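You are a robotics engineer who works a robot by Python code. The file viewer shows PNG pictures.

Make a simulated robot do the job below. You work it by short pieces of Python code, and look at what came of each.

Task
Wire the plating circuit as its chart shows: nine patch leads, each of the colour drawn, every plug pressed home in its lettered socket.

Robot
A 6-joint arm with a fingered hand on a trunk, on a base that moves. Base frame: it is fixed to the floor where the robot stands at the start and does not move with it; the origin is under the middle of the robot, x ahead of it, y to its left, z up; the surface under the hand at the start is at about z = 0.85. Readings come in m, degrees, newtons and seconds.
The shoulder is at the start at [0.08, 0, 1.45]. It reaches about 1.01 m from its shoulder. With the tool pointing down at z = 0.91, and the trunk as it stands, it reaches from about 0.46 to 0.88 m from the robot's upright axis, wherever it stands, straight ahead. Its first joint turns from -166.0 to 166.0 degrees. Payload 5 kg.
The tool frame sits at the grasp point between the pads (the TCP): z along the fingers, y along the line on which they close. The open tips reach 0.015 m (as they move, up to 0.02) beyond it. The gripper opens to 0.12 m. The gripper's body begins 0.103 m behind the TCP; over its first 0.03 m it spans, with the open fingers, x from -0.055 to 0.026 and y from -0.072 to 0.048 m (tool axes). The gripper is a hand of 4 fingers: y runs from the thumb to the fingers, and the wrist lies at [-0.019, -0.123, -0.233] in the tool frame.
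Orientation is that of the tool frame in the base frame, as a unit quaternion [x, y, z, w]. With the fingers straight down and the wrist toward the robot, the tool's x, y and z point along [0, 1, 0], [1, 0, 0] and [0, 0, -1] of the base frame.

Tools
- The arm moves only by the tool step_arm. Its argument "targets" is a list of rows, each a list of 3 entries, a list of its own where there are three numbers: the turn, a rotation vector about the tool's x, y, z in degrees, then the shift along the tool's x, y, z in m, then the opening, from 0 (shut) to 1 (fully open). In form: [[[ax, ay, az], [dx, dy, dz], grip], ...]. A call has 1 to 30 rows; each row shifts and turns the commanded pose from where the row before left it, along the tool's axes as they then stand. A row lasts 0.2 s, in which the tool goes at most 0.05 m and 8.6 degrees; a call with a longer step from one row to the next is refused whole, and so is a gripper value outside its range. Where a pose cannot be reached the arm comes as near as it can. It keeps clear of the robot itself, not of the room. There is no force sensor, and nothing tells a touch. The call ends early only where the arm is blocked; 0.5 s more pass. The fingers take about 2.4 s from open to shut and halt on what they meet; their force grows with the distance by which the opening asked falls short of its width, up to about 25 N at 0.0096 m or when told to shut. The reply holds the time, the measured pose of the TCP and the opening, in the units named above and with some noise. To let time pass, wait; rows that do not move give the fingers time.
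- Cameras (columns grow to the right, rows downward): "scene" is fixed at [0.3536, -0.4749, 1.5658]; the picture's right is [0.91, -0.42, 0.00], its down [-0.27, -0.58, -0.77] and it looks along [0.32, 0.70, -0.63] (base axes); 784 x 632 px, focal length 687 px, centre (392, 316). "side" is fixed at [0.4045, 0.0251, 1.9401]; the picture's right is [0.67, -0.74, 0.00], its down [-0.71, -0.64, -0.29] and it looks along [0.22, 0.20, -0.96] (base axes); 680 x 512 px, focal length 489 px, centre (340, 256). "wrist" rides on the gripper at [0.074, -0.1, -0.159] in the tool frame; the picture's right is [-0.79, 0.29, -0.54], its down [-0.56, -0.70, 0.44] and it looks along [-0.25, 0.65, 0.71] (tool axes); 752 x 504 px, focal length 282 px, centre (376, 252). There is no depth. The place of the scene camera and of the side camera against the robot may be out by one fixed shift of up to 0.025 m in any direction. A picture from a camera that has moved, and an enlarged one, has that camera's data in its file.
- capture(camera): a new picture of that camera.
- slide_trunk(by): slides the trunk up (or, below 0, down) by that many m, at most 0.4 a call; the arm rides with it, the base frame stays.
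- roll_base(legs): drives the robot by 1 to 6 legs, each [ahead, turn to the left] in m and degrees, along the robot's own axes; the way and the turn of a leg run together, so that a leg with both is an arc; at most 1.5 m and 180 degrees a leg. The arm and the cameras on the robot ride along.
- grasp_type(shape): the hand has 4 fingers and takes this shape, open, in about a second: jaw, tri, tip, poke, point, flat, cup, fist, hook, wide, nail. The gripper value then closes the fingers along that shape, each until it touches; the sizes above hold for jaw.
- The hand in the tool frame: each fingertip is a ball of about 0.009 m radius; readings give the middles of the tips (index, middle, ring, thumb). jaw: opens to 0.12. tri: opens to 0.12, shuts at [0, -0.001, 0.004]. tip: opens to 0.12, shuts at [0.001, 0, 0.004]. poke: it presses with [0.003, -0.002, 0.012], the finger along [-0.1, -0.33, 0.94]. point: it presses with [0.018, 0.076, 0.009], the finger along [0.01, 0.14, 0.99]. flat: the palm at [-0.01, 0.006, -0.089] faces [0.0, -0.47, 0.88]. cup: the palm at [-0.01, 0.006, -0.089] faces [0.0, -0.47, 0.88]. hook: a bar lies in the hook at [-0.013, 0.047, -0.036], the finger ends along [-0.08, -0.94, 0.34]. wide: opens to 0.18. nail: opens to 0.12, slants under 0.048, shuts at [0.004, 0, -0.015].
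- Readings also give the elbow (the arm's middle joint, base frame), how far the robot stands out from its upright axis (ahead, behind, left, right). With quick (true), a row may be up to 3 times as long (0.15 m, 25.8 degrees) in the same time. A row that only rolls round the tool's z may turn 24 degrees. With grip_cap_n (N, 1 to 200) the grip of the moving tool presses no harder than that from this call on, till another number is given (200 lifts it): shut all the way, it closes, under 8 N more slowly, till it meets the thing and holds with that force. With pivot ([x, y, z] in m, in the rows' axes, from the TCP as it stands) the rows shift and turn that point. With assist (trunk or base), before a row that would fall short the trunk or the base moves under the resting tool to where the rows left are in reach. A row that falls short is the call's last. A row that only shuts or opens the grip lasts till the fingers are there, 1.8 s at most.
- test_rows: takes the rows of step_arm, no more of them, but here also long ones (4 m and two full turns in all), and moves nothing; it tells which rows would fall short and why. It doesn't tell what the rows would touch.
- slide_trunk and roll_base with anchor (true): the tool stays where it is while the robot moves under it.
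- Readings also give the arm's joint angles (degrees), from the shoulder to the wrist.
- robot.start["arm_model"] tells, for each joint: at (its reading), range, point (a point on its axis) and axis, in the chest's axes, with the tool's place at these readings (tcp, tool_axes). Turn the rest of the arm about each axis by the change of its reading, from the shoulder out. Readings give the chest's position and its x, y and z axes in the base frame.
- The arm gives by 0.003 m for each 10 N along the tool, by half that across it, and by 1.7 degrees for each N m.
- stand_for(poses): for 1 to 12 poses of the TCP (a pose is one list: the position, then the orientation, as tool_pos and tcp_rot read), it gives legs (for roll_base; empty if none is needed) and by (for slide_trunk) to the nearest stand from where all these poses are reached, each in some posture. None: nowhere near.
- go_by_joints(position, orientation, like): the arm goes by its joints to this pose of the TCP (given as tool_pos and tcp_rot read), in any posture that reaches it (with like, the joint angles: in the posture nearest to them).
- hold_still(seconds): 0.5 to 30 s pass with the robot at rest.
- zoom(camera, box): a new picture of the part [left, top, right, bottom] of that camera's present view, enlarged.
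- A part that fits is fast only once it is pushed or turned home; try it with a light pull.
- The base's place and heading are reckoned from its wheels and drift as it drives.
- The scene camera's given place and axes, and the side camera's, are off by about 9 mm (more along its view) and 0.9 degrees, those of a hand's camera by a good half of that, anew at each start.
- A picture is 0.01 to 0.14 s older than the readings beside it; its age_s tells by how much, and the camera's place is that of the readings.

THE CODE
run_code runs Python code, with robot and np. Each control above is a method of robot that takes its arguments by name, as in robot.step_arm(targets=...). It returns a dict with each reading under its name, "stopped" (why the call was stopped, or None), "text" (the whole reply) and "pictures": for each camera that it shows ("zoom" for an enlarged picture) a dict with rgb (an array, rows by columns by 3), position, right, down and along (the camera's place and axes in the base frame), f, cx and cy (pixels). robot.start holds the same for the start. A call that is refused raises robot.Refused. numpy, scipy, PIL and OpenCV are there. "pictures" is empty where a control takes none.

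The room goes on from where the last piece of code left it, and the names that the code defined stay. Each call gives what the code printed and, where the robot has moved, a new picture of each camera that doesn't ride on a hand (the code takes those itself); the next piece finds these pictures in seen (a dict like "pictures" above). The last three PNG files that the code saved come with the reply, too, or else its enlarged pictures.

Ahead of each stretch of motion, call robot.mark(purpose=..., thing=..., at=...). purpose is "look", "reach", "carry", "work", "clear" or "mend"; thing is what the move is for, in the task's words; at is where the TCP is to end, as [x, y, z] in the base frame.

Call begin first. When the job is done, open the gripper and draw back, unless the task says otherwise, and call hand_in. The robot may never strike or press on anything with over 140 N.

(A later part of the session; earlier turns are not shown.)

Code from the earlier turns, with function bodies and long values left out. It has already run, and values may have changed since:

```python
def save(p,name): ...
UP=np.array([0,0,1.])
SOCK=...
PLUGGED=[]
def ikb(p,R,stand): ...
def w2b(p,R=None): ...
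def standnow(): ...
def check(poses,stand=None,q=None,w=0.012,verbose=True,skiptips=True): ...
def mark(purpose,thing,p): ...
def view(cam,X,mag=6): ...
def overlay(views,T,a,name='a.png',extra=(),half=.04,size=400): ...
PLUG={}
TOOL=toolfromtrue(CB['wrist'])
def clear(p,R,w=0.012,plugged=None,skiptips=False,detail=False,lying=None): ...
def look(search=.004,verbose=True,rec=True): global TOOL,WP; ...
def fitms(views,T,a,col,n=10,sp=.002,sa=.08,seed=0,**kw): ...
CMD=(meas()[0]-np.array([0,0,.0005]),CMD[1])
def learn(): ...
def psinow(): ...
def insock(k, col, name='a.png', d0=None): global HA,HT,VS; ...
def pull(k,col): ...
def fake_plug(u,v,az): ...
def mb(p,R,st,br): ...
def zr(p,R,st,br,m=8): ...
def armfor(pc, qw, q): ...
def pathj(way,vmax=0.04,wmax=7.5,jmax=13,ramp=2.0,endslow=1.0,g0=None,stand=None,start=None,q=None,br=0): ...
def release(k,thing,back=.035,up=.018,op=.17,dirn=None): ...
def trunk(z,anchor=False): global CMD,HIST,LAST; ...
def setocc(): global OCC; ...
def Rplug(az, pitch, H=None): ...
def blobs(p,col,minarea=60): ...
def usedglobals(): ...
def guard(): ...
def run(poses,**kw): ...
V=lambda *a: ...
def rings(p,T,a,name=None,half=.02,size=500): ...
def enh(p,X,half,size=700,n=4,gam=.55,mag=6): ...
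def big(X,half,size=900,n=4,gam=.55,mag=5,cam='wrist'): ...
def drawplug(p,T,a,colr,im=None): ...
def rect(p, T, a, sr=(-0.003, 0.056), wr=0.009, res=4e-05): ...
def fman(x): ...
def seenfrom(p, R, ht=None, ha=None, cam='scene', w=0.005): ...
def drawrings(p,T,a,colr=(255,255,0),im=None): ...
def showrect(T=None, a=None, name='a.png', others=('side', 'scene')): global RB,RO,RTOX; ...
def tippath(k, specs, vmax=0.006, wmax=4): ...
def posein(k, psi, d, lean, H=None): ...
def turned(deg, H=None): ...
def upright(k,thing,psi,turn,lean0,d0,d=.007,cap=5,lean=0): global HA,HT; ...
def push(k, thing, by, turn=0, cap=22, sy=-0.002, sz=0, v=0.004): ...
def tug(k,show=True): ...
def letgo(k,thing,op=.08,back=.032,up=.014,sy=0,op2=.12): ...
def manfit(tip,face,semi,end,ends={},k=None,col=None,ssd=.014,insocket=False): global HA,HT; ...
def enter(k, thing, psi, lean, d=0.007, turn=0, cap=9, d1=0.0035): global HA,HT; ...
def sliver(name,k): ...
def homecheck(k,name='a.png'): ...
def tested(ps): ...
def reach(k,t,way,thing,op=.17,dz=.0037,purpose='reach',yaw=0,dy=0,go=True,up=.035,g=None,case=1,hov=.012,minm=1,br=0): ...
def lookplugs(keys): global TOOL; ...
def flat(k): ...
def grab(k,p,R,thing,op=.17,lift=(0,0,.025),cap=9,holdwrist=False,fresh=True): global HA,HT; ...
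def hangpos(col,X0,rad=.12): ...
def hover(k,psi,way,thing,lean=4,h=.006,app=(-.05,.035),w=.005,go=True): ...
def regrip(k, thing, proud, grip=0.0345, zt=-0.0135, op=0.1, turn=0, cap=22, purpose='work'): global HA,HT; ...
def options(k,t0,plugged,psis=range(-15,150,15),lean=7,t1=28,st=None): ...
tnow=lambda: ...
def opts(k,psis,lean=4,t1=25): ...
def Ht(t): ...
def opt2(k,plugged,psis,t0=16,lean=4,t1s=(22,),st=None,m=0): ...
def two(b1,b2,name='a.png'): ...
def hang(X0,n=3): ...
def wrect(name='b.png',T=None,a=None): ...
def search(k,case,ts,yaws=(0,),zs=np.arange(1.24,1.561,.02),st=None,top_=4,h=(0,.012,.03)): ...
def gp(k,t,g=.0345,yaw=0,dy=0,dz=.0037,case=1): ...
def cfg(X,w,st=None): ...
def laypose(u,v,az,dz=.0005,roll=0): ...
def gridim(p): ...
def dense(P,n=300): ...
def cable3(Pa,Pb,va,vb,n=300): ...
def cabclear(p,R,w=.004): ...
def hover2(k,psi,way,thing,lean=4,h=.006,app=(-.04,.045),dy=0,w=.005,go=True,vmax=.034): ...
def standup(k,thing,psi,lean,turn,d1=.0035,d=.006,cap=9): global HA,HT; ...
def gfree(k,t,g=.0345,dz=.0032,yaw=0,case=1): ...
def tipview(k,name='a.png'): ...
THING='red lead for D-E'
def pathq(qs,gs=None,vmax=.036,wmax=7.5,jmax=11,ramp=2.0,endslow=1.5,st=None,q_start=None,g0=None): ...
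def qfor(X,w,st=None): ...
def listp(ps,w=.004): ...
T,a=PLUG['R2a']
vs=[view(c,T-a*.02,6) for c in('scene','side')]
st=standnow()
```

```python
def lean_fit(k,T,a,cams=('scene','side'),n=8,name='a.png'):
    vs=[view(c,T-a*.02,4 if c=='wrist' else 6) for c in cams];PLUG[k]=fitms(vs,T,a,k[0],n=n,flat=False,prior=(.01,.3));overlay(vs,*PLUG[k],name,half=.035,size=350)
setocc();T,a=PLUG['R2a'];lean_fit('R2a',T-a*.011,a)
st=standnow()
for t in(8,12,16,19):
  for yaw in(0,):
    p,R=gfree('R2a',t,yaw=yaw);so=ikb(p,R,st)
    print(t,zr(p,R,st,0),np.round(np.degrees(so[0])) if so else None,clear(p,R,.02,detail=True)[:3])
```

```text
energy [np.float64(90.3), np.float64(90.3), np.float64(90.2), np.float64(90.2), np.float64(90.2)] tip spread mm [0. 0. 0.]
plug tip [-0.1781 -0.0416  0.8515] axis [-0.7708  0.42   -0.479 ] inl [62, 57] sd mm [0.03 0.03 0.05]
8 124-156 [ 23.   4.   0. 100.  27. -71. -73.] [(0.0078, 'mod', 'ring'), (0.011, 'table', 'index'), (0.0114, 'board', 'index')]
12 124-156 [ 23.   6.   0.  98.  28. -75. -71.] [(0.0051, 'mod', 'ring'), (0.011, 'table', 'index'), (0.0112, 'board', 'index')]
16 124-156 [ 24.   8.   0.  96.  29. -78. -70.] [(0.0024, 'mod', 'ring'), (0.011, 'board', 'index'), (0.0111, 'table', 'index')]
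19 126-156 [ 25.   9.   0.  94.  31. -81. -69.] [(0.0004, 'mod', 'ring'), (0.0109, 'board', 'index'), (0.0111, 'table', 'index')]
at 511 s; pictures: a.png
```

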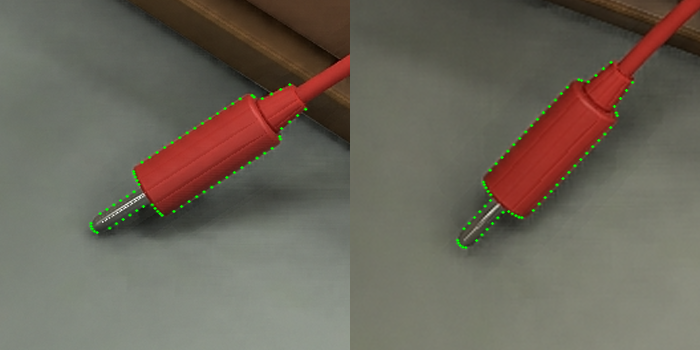

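```python
letgo('E',THING,op=.09,back=.024,up=.038,op2=.13);PLUGGED.append('E')
setocc();lean_fit('R2a',*PLUG['R2a'],n=3)
p,R=gfree('R2a',12,g=.034)
way=[(V(-.01,-.015,.995),None,.15),(V(-.12,-.035,.985),None,.17),(p-R[:,2]*.05,R,.17),(p-R[:,2]*.017,R,.17)]
ps=pathj(way,endslow=2.5);mm,dq,cl,_=check(ps)
for i,(a_,b_,g_) in enumerate(ps): print(i,np.round(a_,3),clear(a_,b_,.02,lying=PLUG))
assert mm>4 and cl[0]>.01 and dq<20
mark('reach',THING,p);run(ps);learn();look();save(WP,'b.png')
```

```text
rows 5 margin 57 maxdq 3 elbow z 1.06 clear (0.0114, 'pM', 'palm', 0) q_end [  3.  17.   0.  80. -33. -34. -34.]
t 512.9 at [ 0.0429 -0.0253  0.9446] err mm [-0.9 -0.4  0.8] deg [ 0.16  0.17 -0.04] grip 0.0141 chest z 1.4427
energy [np.float64(91.0), np.float64(90.9), np.float64(90.9), np.float64(90.9)] tip spread mm [0.01 0.   0.02]
plug tip [-0.178  -0.0415  0.8515] axis [-0.7695  0.4205 -0.4807] inl [64, 58] sd mm [0.03 0.03 0.05]
rows 13 margin 29 maxdq 10 elbow z 1.04 clear (0.0217, 'mod', 'middle', 12) q_end [ 23.   5.   0. 101.  27. -77. -70.]
0 [ 0.039 -0.023  0.952] (0.0322, 'pE', 'index')
1 [ 0.024 -0.018  0.974] (0.0447, 'pN', 'thumb')
2 [-0.006 -0.015  0.995] (0.0575, 'pN', 'thumb')
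3 [-0.043 -0.018  0.994] (0.0585, 'pN', 'thumb')
4 [-0.08  -0.025  0.991] (0.0645, 'pN', 'index')
5 [-0.116 -0.034  0.986] (0.0779, 'pN', 'index')
6 [-0.135 -0.04   0.972] (0.0811, 'pN', 'index')
7 [-0.147 -0.044  0.95 ] (0.0743, 'mod', 'index')
8 [-0.154 -0.048  0.927] (0.0591, 'R2a', 'thumb')
9 [-0.158 -0.051  0.904] (0.0397, 'R2a', 'index')
10 [-0.156 -0.054  0.887] (0.0229, 'R2a', 'index')
11 [-0.152 -0.055  0.876] (0.0137, 'R2a', 'index')
12 [-0.15  -0.056  0.873] (0.0109, 'R2a', 'index')
t 516.0 at [-0.1494 -0.0563  0.8736] err mm [ 0.2 -0.5  0.7] deg [ 0.13 -0.16 -0.23] grip 0.0202 chest z 1.4427
sockets BJ chart 35 / 35 res 0.15 cam shift [-0.66 -0.35  0.11] [-0.01  0.01  0.  ] sd [0.28 0.38 0.35]
at 516 s; pictures: scene, side, a.png, b.png
```

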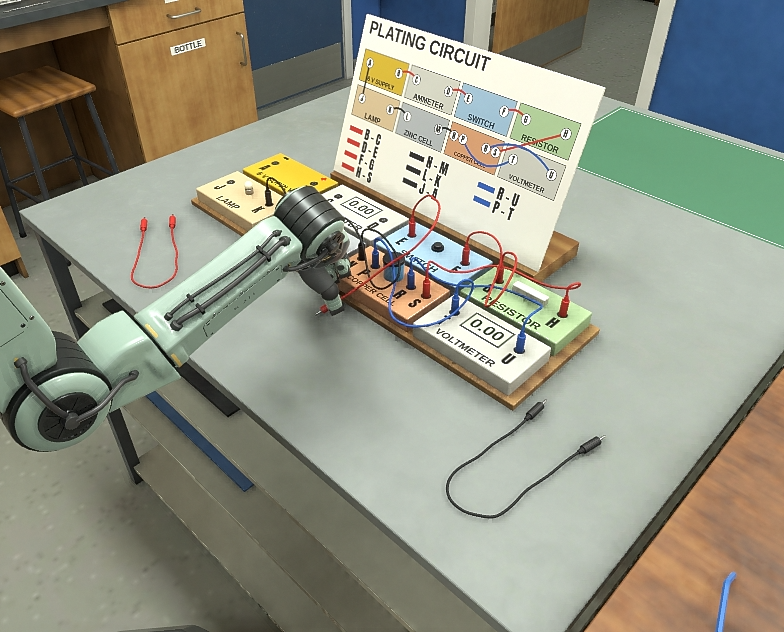

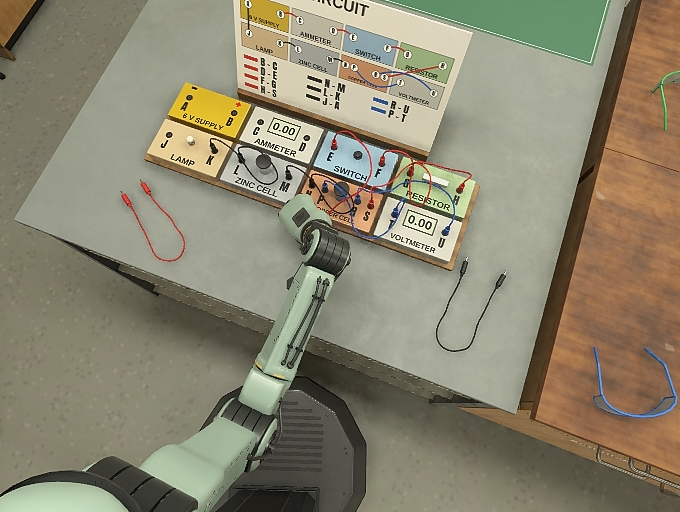

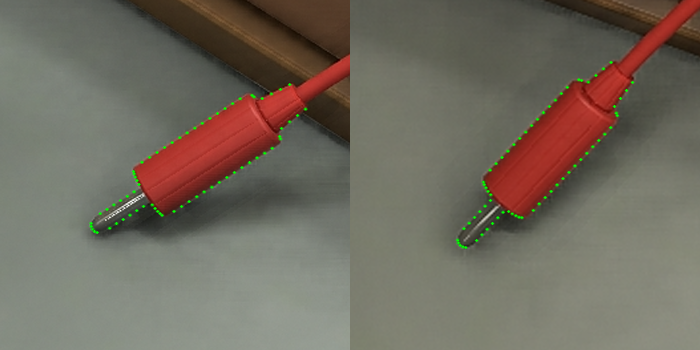

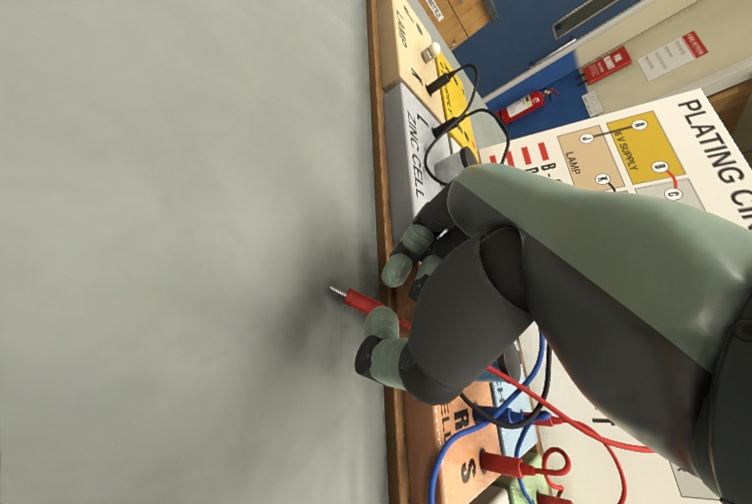

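```python
lookplugs(['R2a']);print('tool seen - cmd',np.round((TOOL[0]-w2b(*CMD)[0])*1e3,2))
T,a=PLUG['R2a'];overlay([view('wrist',T-a*.02,4),view('scene',T-a*.02,6)],T,a,'a.png',half=.035,size=500)
```

```text
by plugs {'R2a': 56} cam shift [-0.69  0.01  0.48] [-0.    0.02  0.  ]
tool seen - cmd [-0.43  0.09  1.06]
at 516 s; pictures: a.png
```

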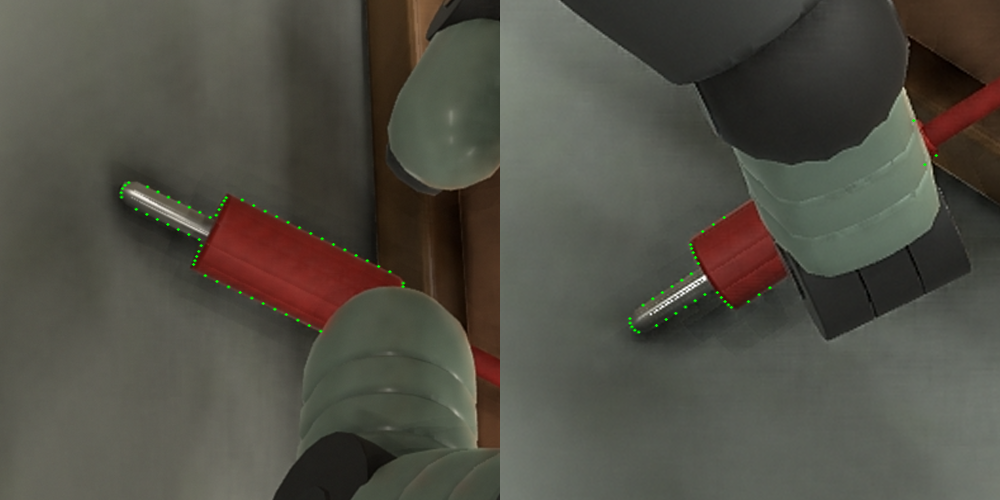

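```python
p,R=gfree('R2a',13,g=.034,dz=.0032)
mark('reach',THING,p)
grab('R2a',p,R,THING,op=.17,lift=(-.004,.002,.032),fresh=False)
```

```text
corr mm [ 0.4 -0.1 -1.1]
t 518.6 at [-0.1454 -0.0574  0.8565] err mm [-0.2  0.8  1.1] deg [ 0.04 -0.53  0.11] grip 0.0047 chest z 1.4427
[0.0063, 0.011, -0.014] [0.003, -0.0151, -0.0171] tips z [0.8682 0.8721]
t 520.2 at [-0.1482 -0.0546  0.8867] err mm [ 0.9  1.6 -0.7] deg [-0.05 -0.24 -0.04] grip 0.0046 chest z 1.4427
[0.0063, 0.011, -0.014] [0.003, -0.0151, -0.0171]
sockets ABJ chart 36 / 36 res 0.26 cam shift [-1.6   0.31  1.39] [ 0.01 -0.04 -0.09] sd [0.23 0.32 0.21]
expected semi px 12 end px {'side': array([320., 615.]), 'scene': array([830., 634.])}
at 520 s; pictures: scene, side, a.png
```

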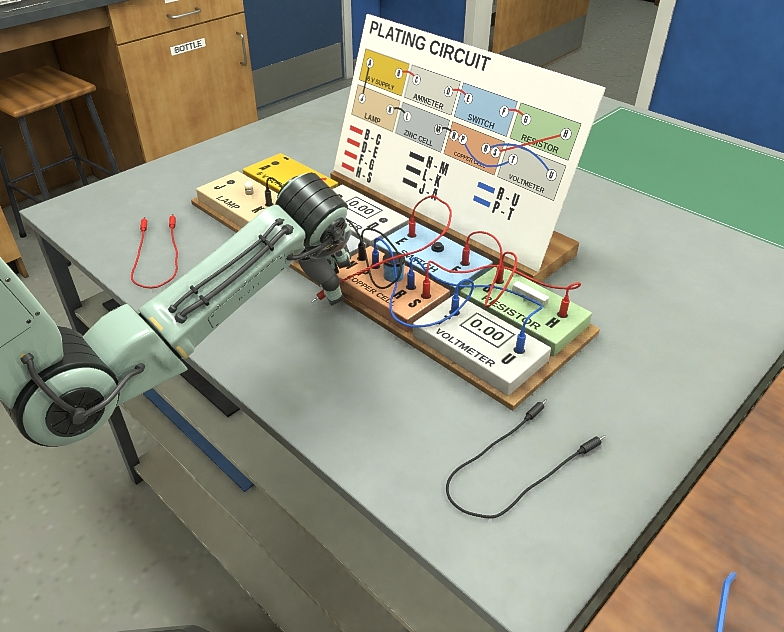

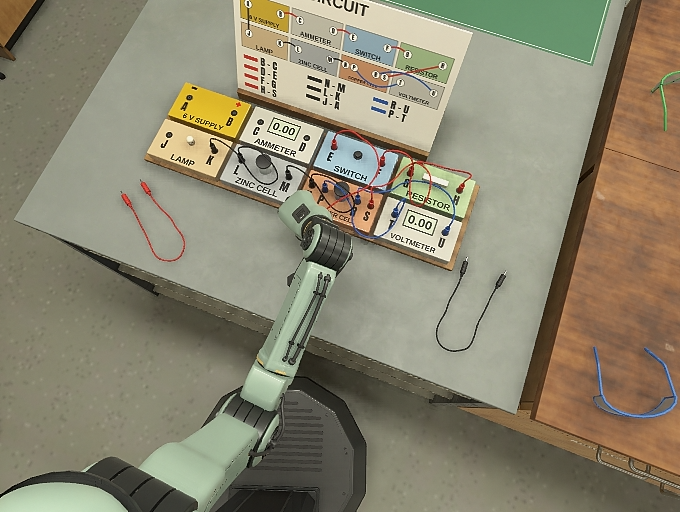

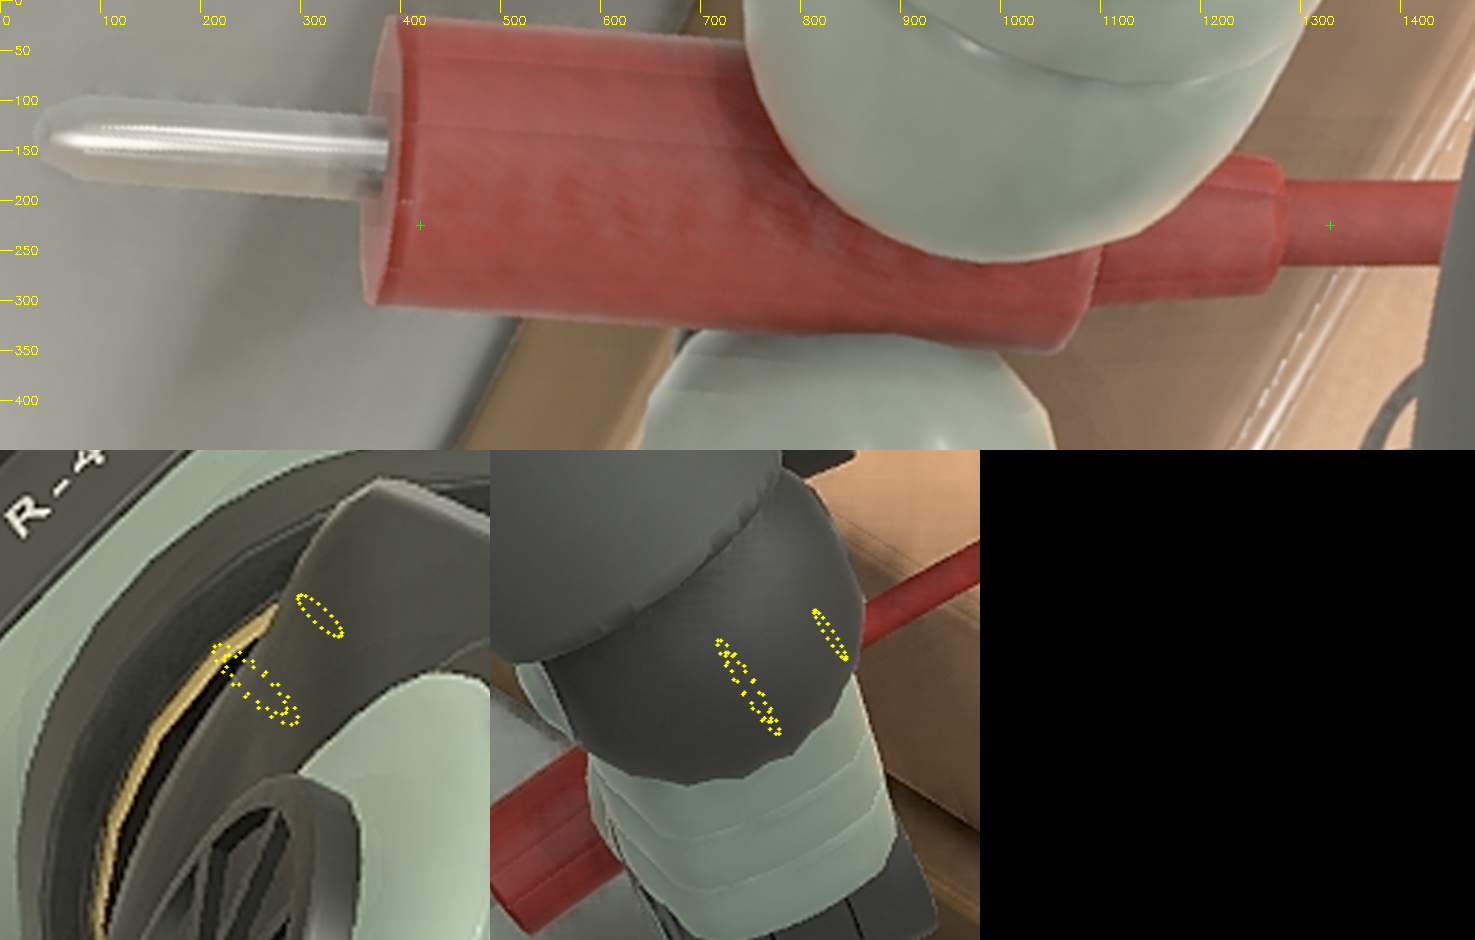

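```python
manfit((34,134),(383,159),18,(1278,225),{})
PLUG.pop('R2a',None)
opts('D',(47,),lean=11,t1=28)
way=[(V(-.145,-.04,.965),None,0),(V(-.07,0.0,1.025),None,0)]
ps=hover2('D',47,way,THING,lean=11,app=(-.02,.055),go=False)
hover2('D',47,way,THING,lean=11,app=(-.02,.055));save(WP,'b.png')
```

```text
res max 1.1 [] in hand [ 0.0377 -0.0054 -0.0045] [ 0.9727 -0.0783  0.2185] t=12.7 tips [14.  13.4] sd [0.7 0.3 0.7] 
47 [(0.0163, 'zinc', 'palm'), (0.018, 'mod', 'cam')] [(0.0109, 'zinc', 'palm'), (0.0197, 'pM', 'thumb')] 49 50
rows 17 margin 26 maxdq 8 elbow z 1.03 clear (0.0233, 'mod', 'cam', 16) q_end [ -1.  22.   0.  66. -58. -27. -10.]
0 [-0.184 -0.042  0.888] (0.0366, 'mod', 'index') {}
1 [-0.183 -0.038  0.906] (0.0494, 'mod', 'index') {}
2 [-0.179 -0.03   0.931] (0.0712, 'mod', 'index') {}
3 [-0.172 -0.02   0.954] (0.09, 'pN', 'index') {}
4 [-0.151 -0.007  0.976] (0.0952, 'pN', 'index') {}
5 [-0.124  0.006  0.992] (0.0968, 'pM', 'index') {}
6 [-0.092  0.018  0.999] (0.0947, 'pM', 'index') {}
7 [-0.059  0.029  0.994] (0.0865, 'pM', 'thumb') {}
8 [-0.026  0.039  0.986] (0.0779, 'pM', 'thumb') {}
9 [0.003 0.046 0.976] (0.0724, 'pM', 'thumb') {}
10 [0.027 0.051 0.963] (0.071, 'pM', 'thumb') {}
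11 [0.044 0.05  0.947] (0.0604, 'pM', 'thumb') {}
12 [0.049 0.042 0.93 ] (0.0493, 'pM', 'thumb') {}
13 [0.052 0.038 0.916] (0.0399, 'mod', 'cam') {}
14 [0.054 0.036 0.905] (0.0304, 'mod', 'cam') {}
15 [0.055 0.035 0.899] (0.0251, 'mod', 'cam') {}
16 [0.055 0.035 0.896] (0.0233, 'mod', 'cam') {}
rows 17 margin 26 maxdq 8 elbow z 1.03 clear (0.0233, 'mod', 'cam', 16) q_end [ -1.  22.   0.  66. -58. -27. -10.]
t 523.9 at [0.0718 0.023  0.931 ] err mm [ 0.9 -0.7  1.5] deg [-0.31  0.12  0.29] grip 0.004 chest z 1.4427
sockets - chart 36 / 36 res 0.19 cam shift [1.11 0.39 1.02] [-0.01 -0.01 -0.05] sd [0.09 0.23 0.18]
expected semi px 18 end px {'side': array([258., 625.]), 'scene': array([757., 596.])}
at 524 s; pictures: scene, side, a.png, b.png
```

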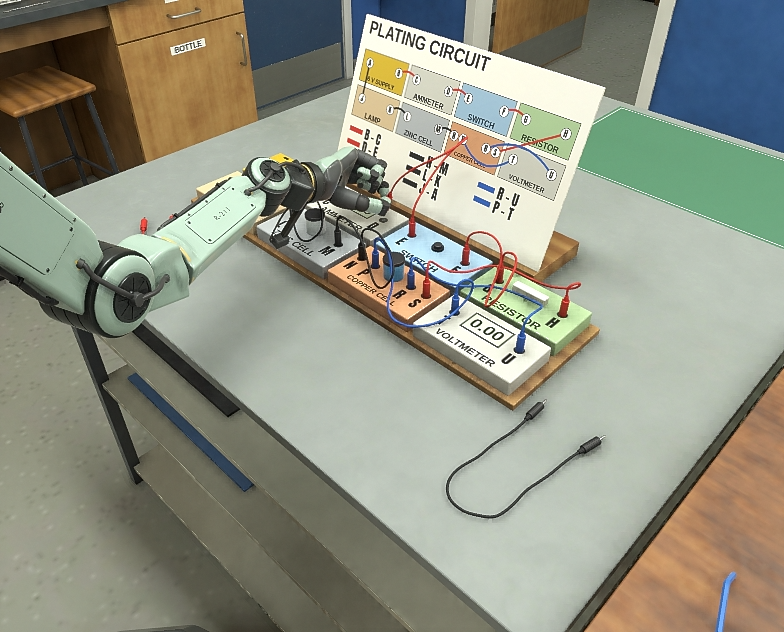

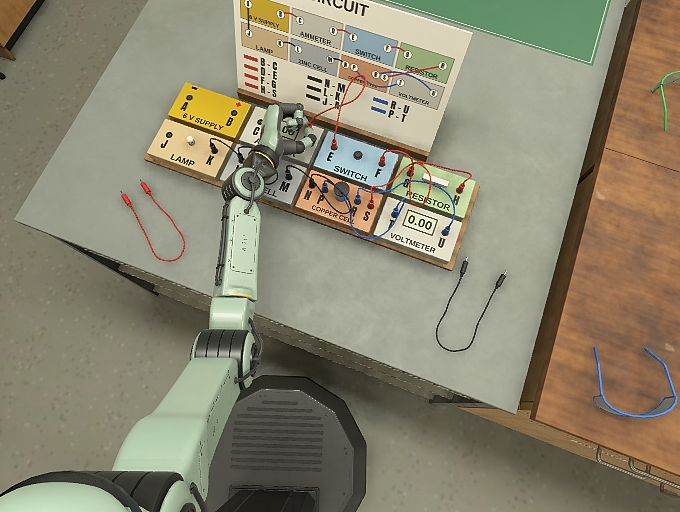

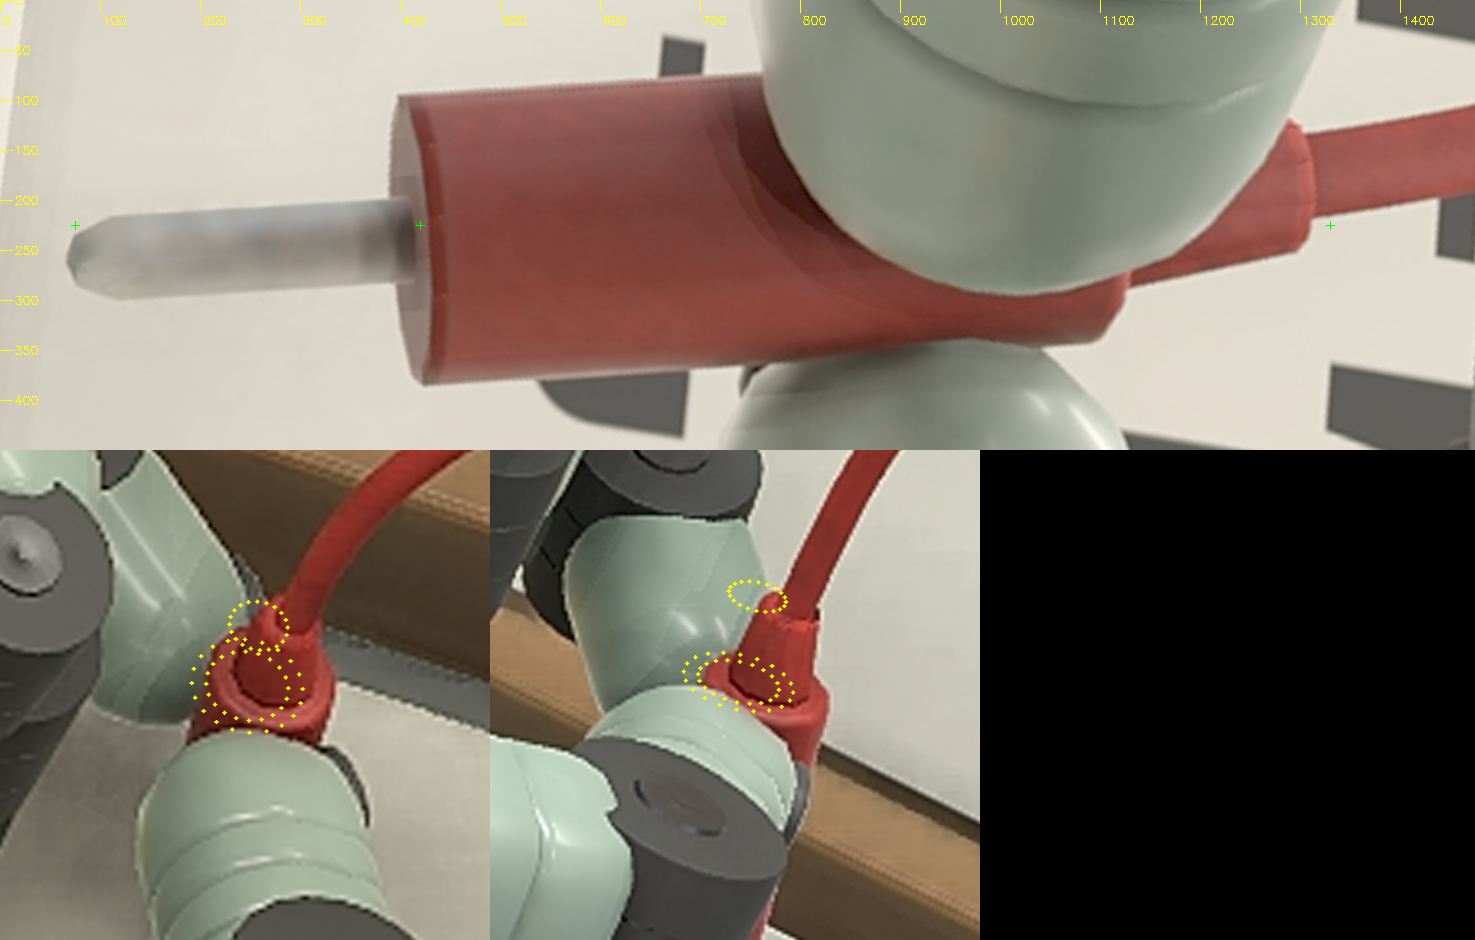

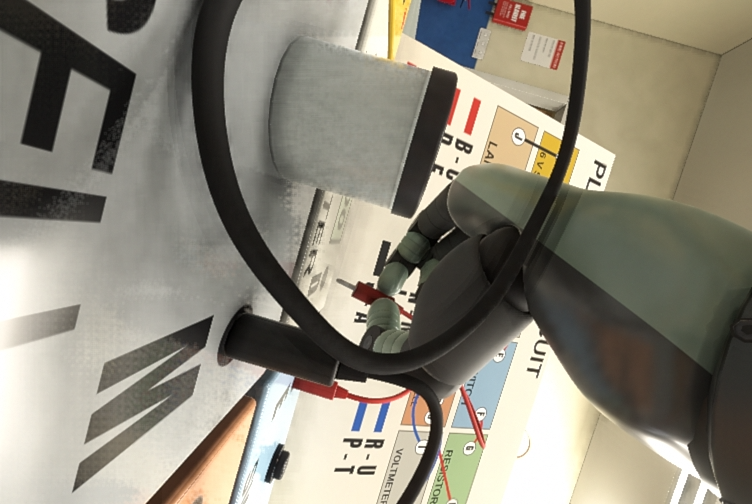

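```python
manfit((68,260),(412,239),19,(1305,184),{'side':(292,622),'scene':(790,607)},k='D',col='R')
OCC=None;tipview('D')
```

```text
res max 1.6 [17, 14] in hand [ 0.0377 -0.0031 -0.0034] [ 0.9825 -0.0277  0.1842] t=10.6 tips [12.9 14.2] sd [0.5 0.1 0.1] ('rel', array([3.08, 1.08, 7.68]), 'lean', array([-7.6, 10.9]))
at 524 s; pictures: a.png
```

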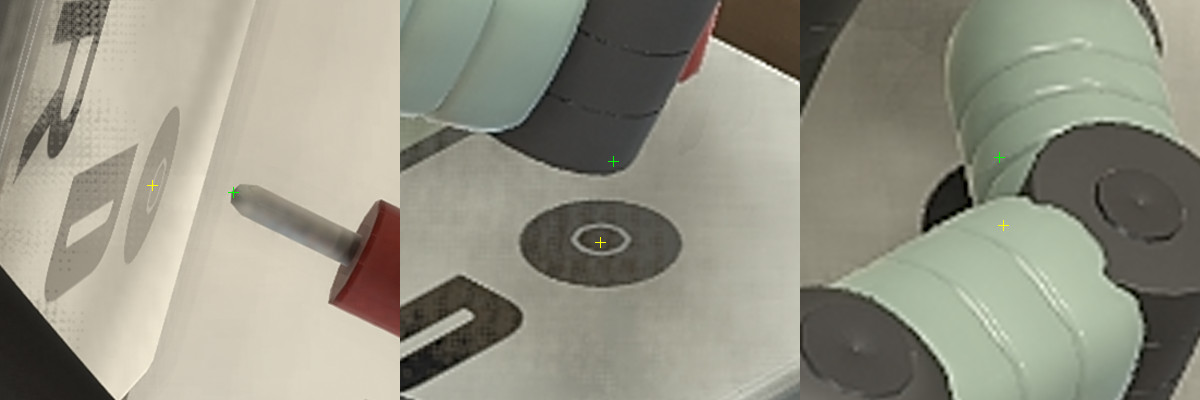

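```python
enter('D',THING,47,12,d=.003,d1=.003)
showrect()
```

```text
rows 6 margin 49 maxdq 1 elbow z 1.08 clear (0.0137, 'zinc', 'palm', 5) q_end [ -2.  23.   0.  64. -59. -28. -11.]
t 525.5 at [0.0676 0.025  0.9207] err mm [-0.6  0.3  1.4] deg [ 0.38 -0.09 -0.14] grip 0.004 chest z 1.4428
give mm 0.0 [0.005, 0.0099, -0.0143] [0.0035, -0.0141, -0.0175]
sockets - chart 36 / 36 res 0.24 cam shift [-0.1  -0.15  0.91] [-0.09  0.03 -0.03] sd [0.09 0.36 0.2 ]
rel if unslipped [-0.26  0.46 -2.32] [-8.4  8.6]
expected semi px -17 end px {'side': array([238., 634.]), 'scene': array([735., 596.])}
expected semi px 18 end px {'side': array([261., 627.]), 'scene': array([759., 598.])}
at 526 s; pictures: scene, side, a.png
```

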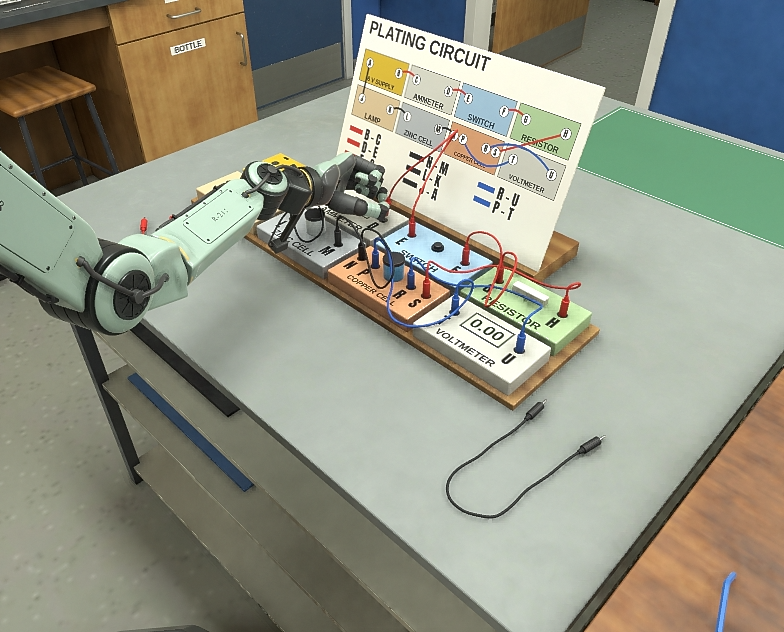

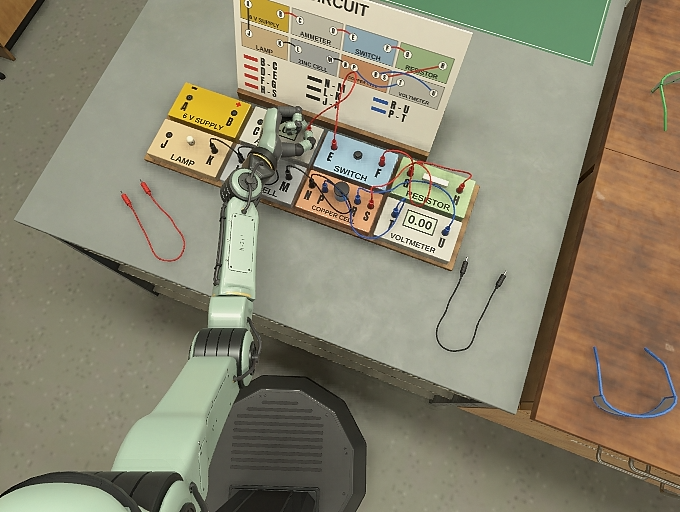

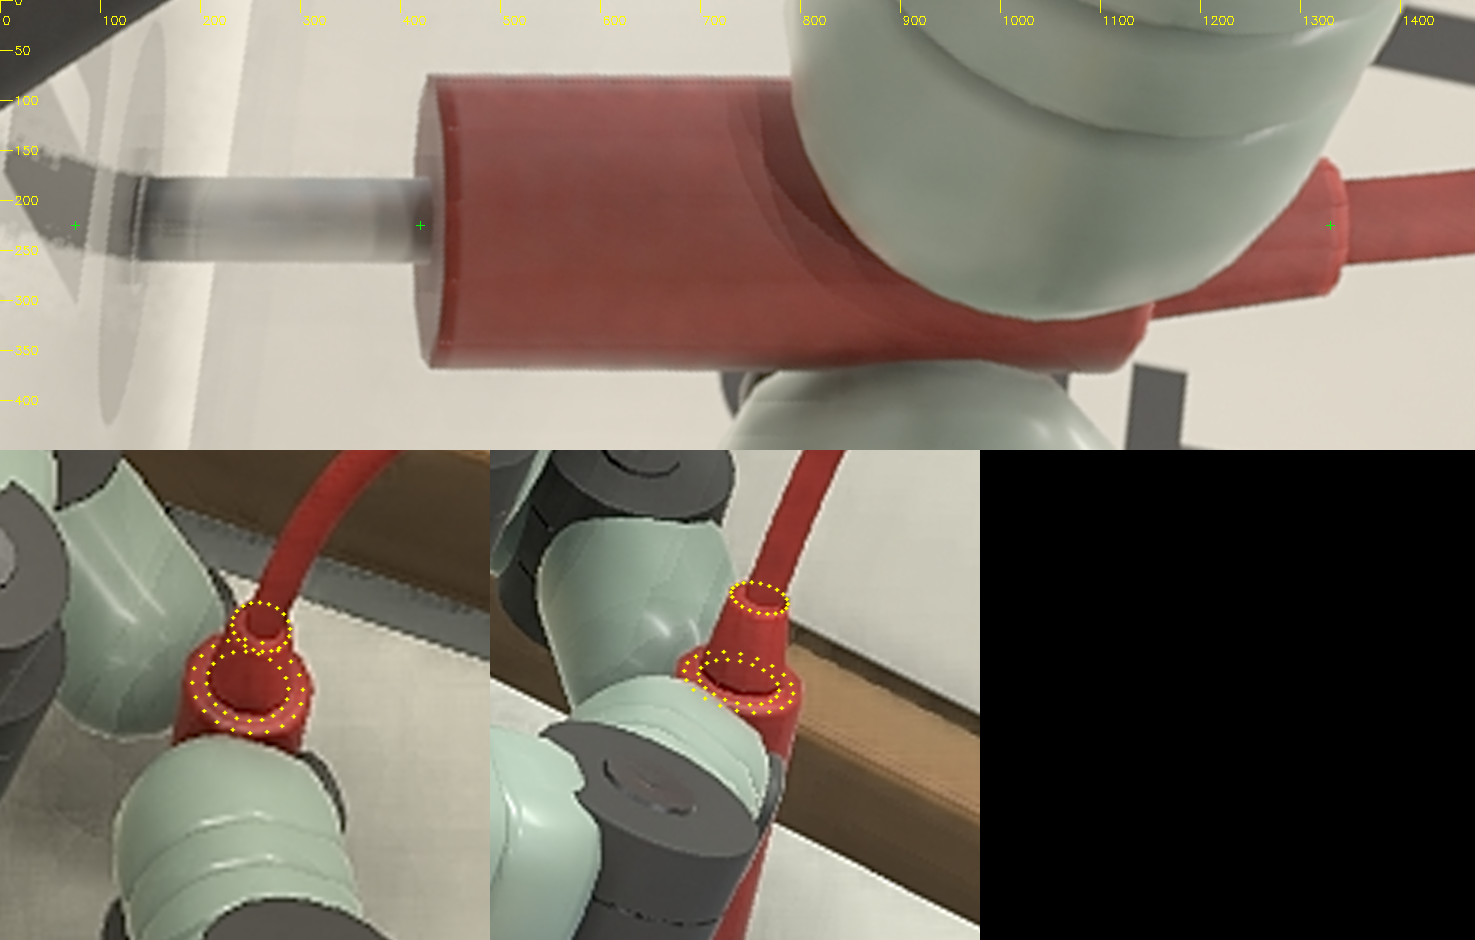

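```python
standup('D',THING,47,12,15.5)
```

```text
rows 5 margin 49 maxdq 4 elbow z 1.08 clear (0.012, 'zinc', 'palm', 1) q_end [ -2.  22.   0.  66. -50. -29. -18.]
t 527.0 at [0.0626 0.0299 0.9168] err mm [-0.6  0.3  1. ] deg [-0.09  0.01 -0.31] grip 0.0037 chest z 1.4427
give mm -0.4 [0.005, 0.0099, -0.0143] [0.0025, -0.0141, -0.0163]
sockets - chart 37 / 37 res 0.19 cam shift [-0.45 -0.47 -0.08] [-0.03 -0.1   0.02] sd [0.1  0.37 0.22]
rel if unslipped [-0.51  0.6  -6.04] [-0.2 -0.3]
expected semi px -22 end px {'side': array([238., 634.]), 'scene': array([735., 596.])}
at 527 s; pictures: scene, side, a.png
```

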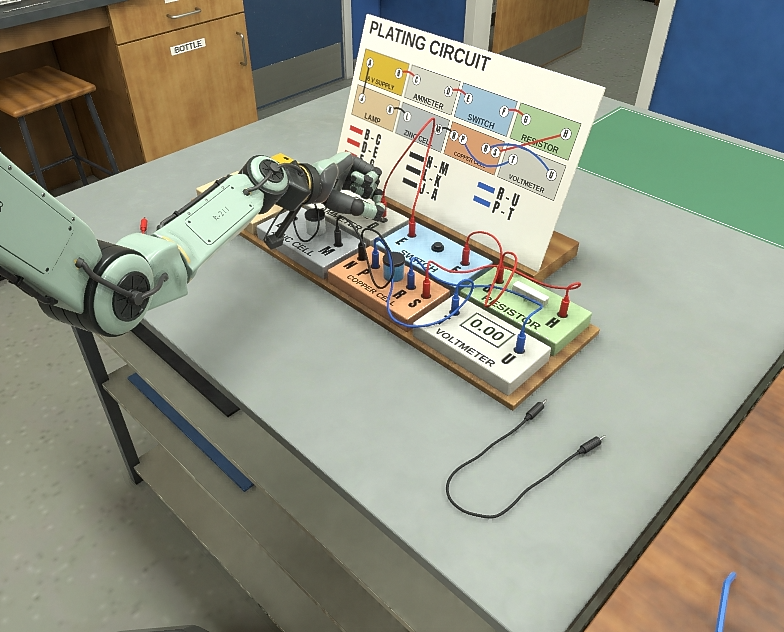

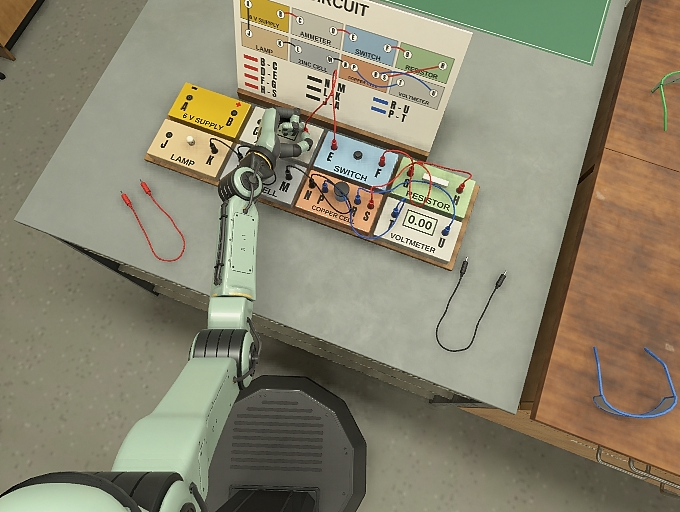

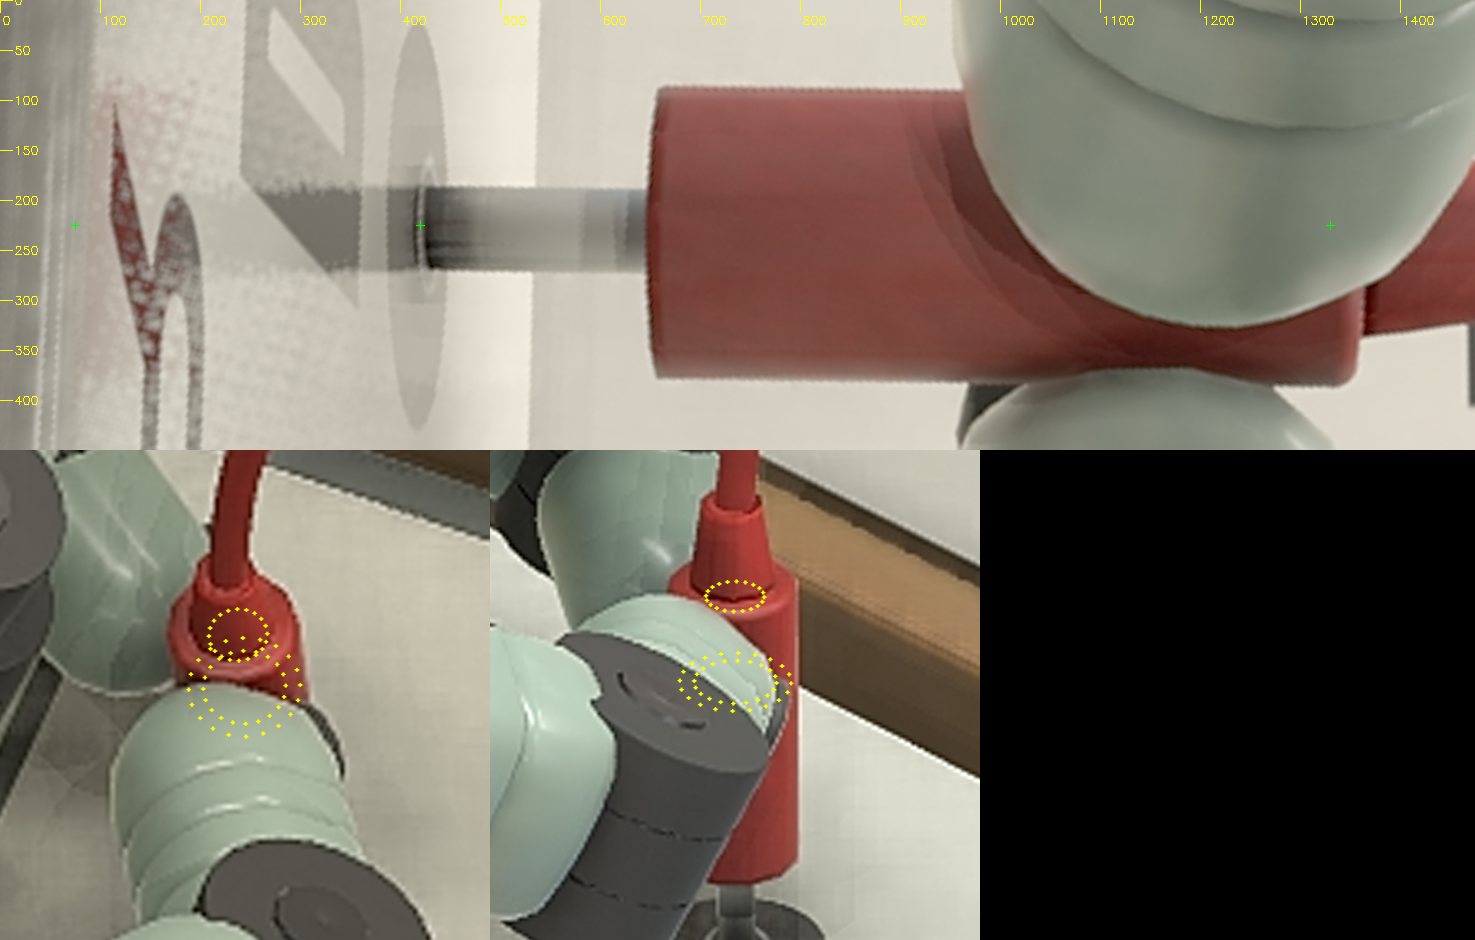

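```python
push('D',THING,.016,turn=2.5,sy=-.0018,sz=0)
look();showrect(SOCK['D']-UP*.0138,-UP)
```

```text
rows 7 margin 49 maxdq 1 elbow z 1.08 clear (0.0037, 'mod', 'index', 6) q_end [ -1.  23.   0.  64. -47. -28. -19.]
cam []
t 529.0 at [0.0638 0.0298 0.9062] err mm [1.9 1.4 6.8] deg [ 0.52 -0.6  -0.09] grip 0.003 chest z 1.4421
give mm 5.8 [0.005, 0.0099, -0.0143] [0.0015, -0.0138, -0.0171]
sockets - chart 33 / 33 res 0.20 cam shift [0.67 0.88 0.41] [-0.08 -0.09 -0.08] sd [0.1  0.35 0.21]
expected semi px -18 end px {'side': array([238., 634.]), 'scene': array([735., 596.])}
at 529 s; pictures: scene, side, a.png
```

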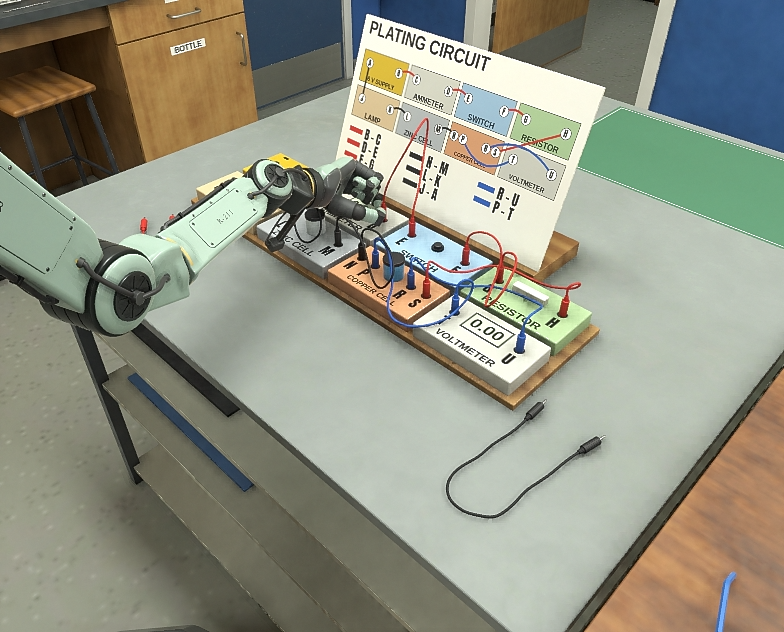

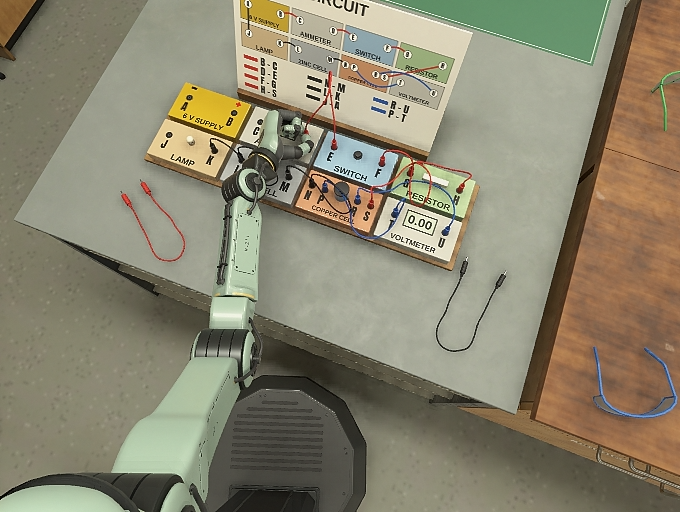

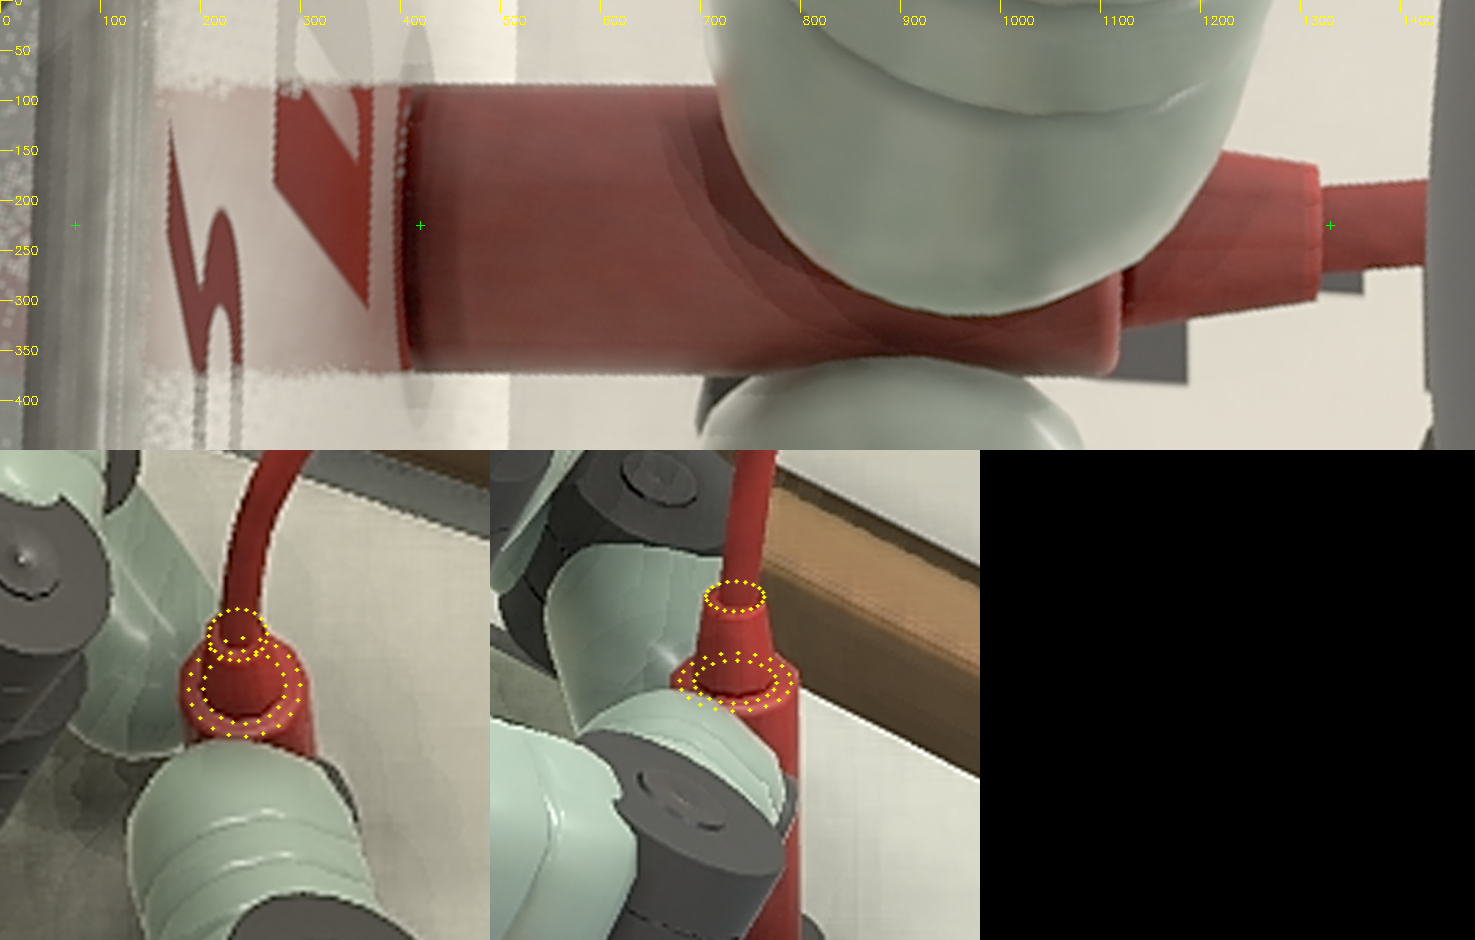

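```python
tug('D',show=False);homecheck('D')
```

```text
t 529.9 at [0.0635 0.0295 0.9066] err mm [ 1.7  1.  -0.4] deg [ 0.2  -0.03 -0.02] grip 0.003 chest z 1.4422
hand rose mm 0.4 [0.0062, 0.0094, -0.0143] [0.0037, -0.0129, -0.0166]
sockets - chart 37 / 37 res 0.26 cam shift [0.59 0.46 0.89] [ 0.02 -0.09 -0.13] sd [0.09 0.33 0.21]
expected semi px -20 end px {}
at 530 s; pictures: scene, side, a.png
```

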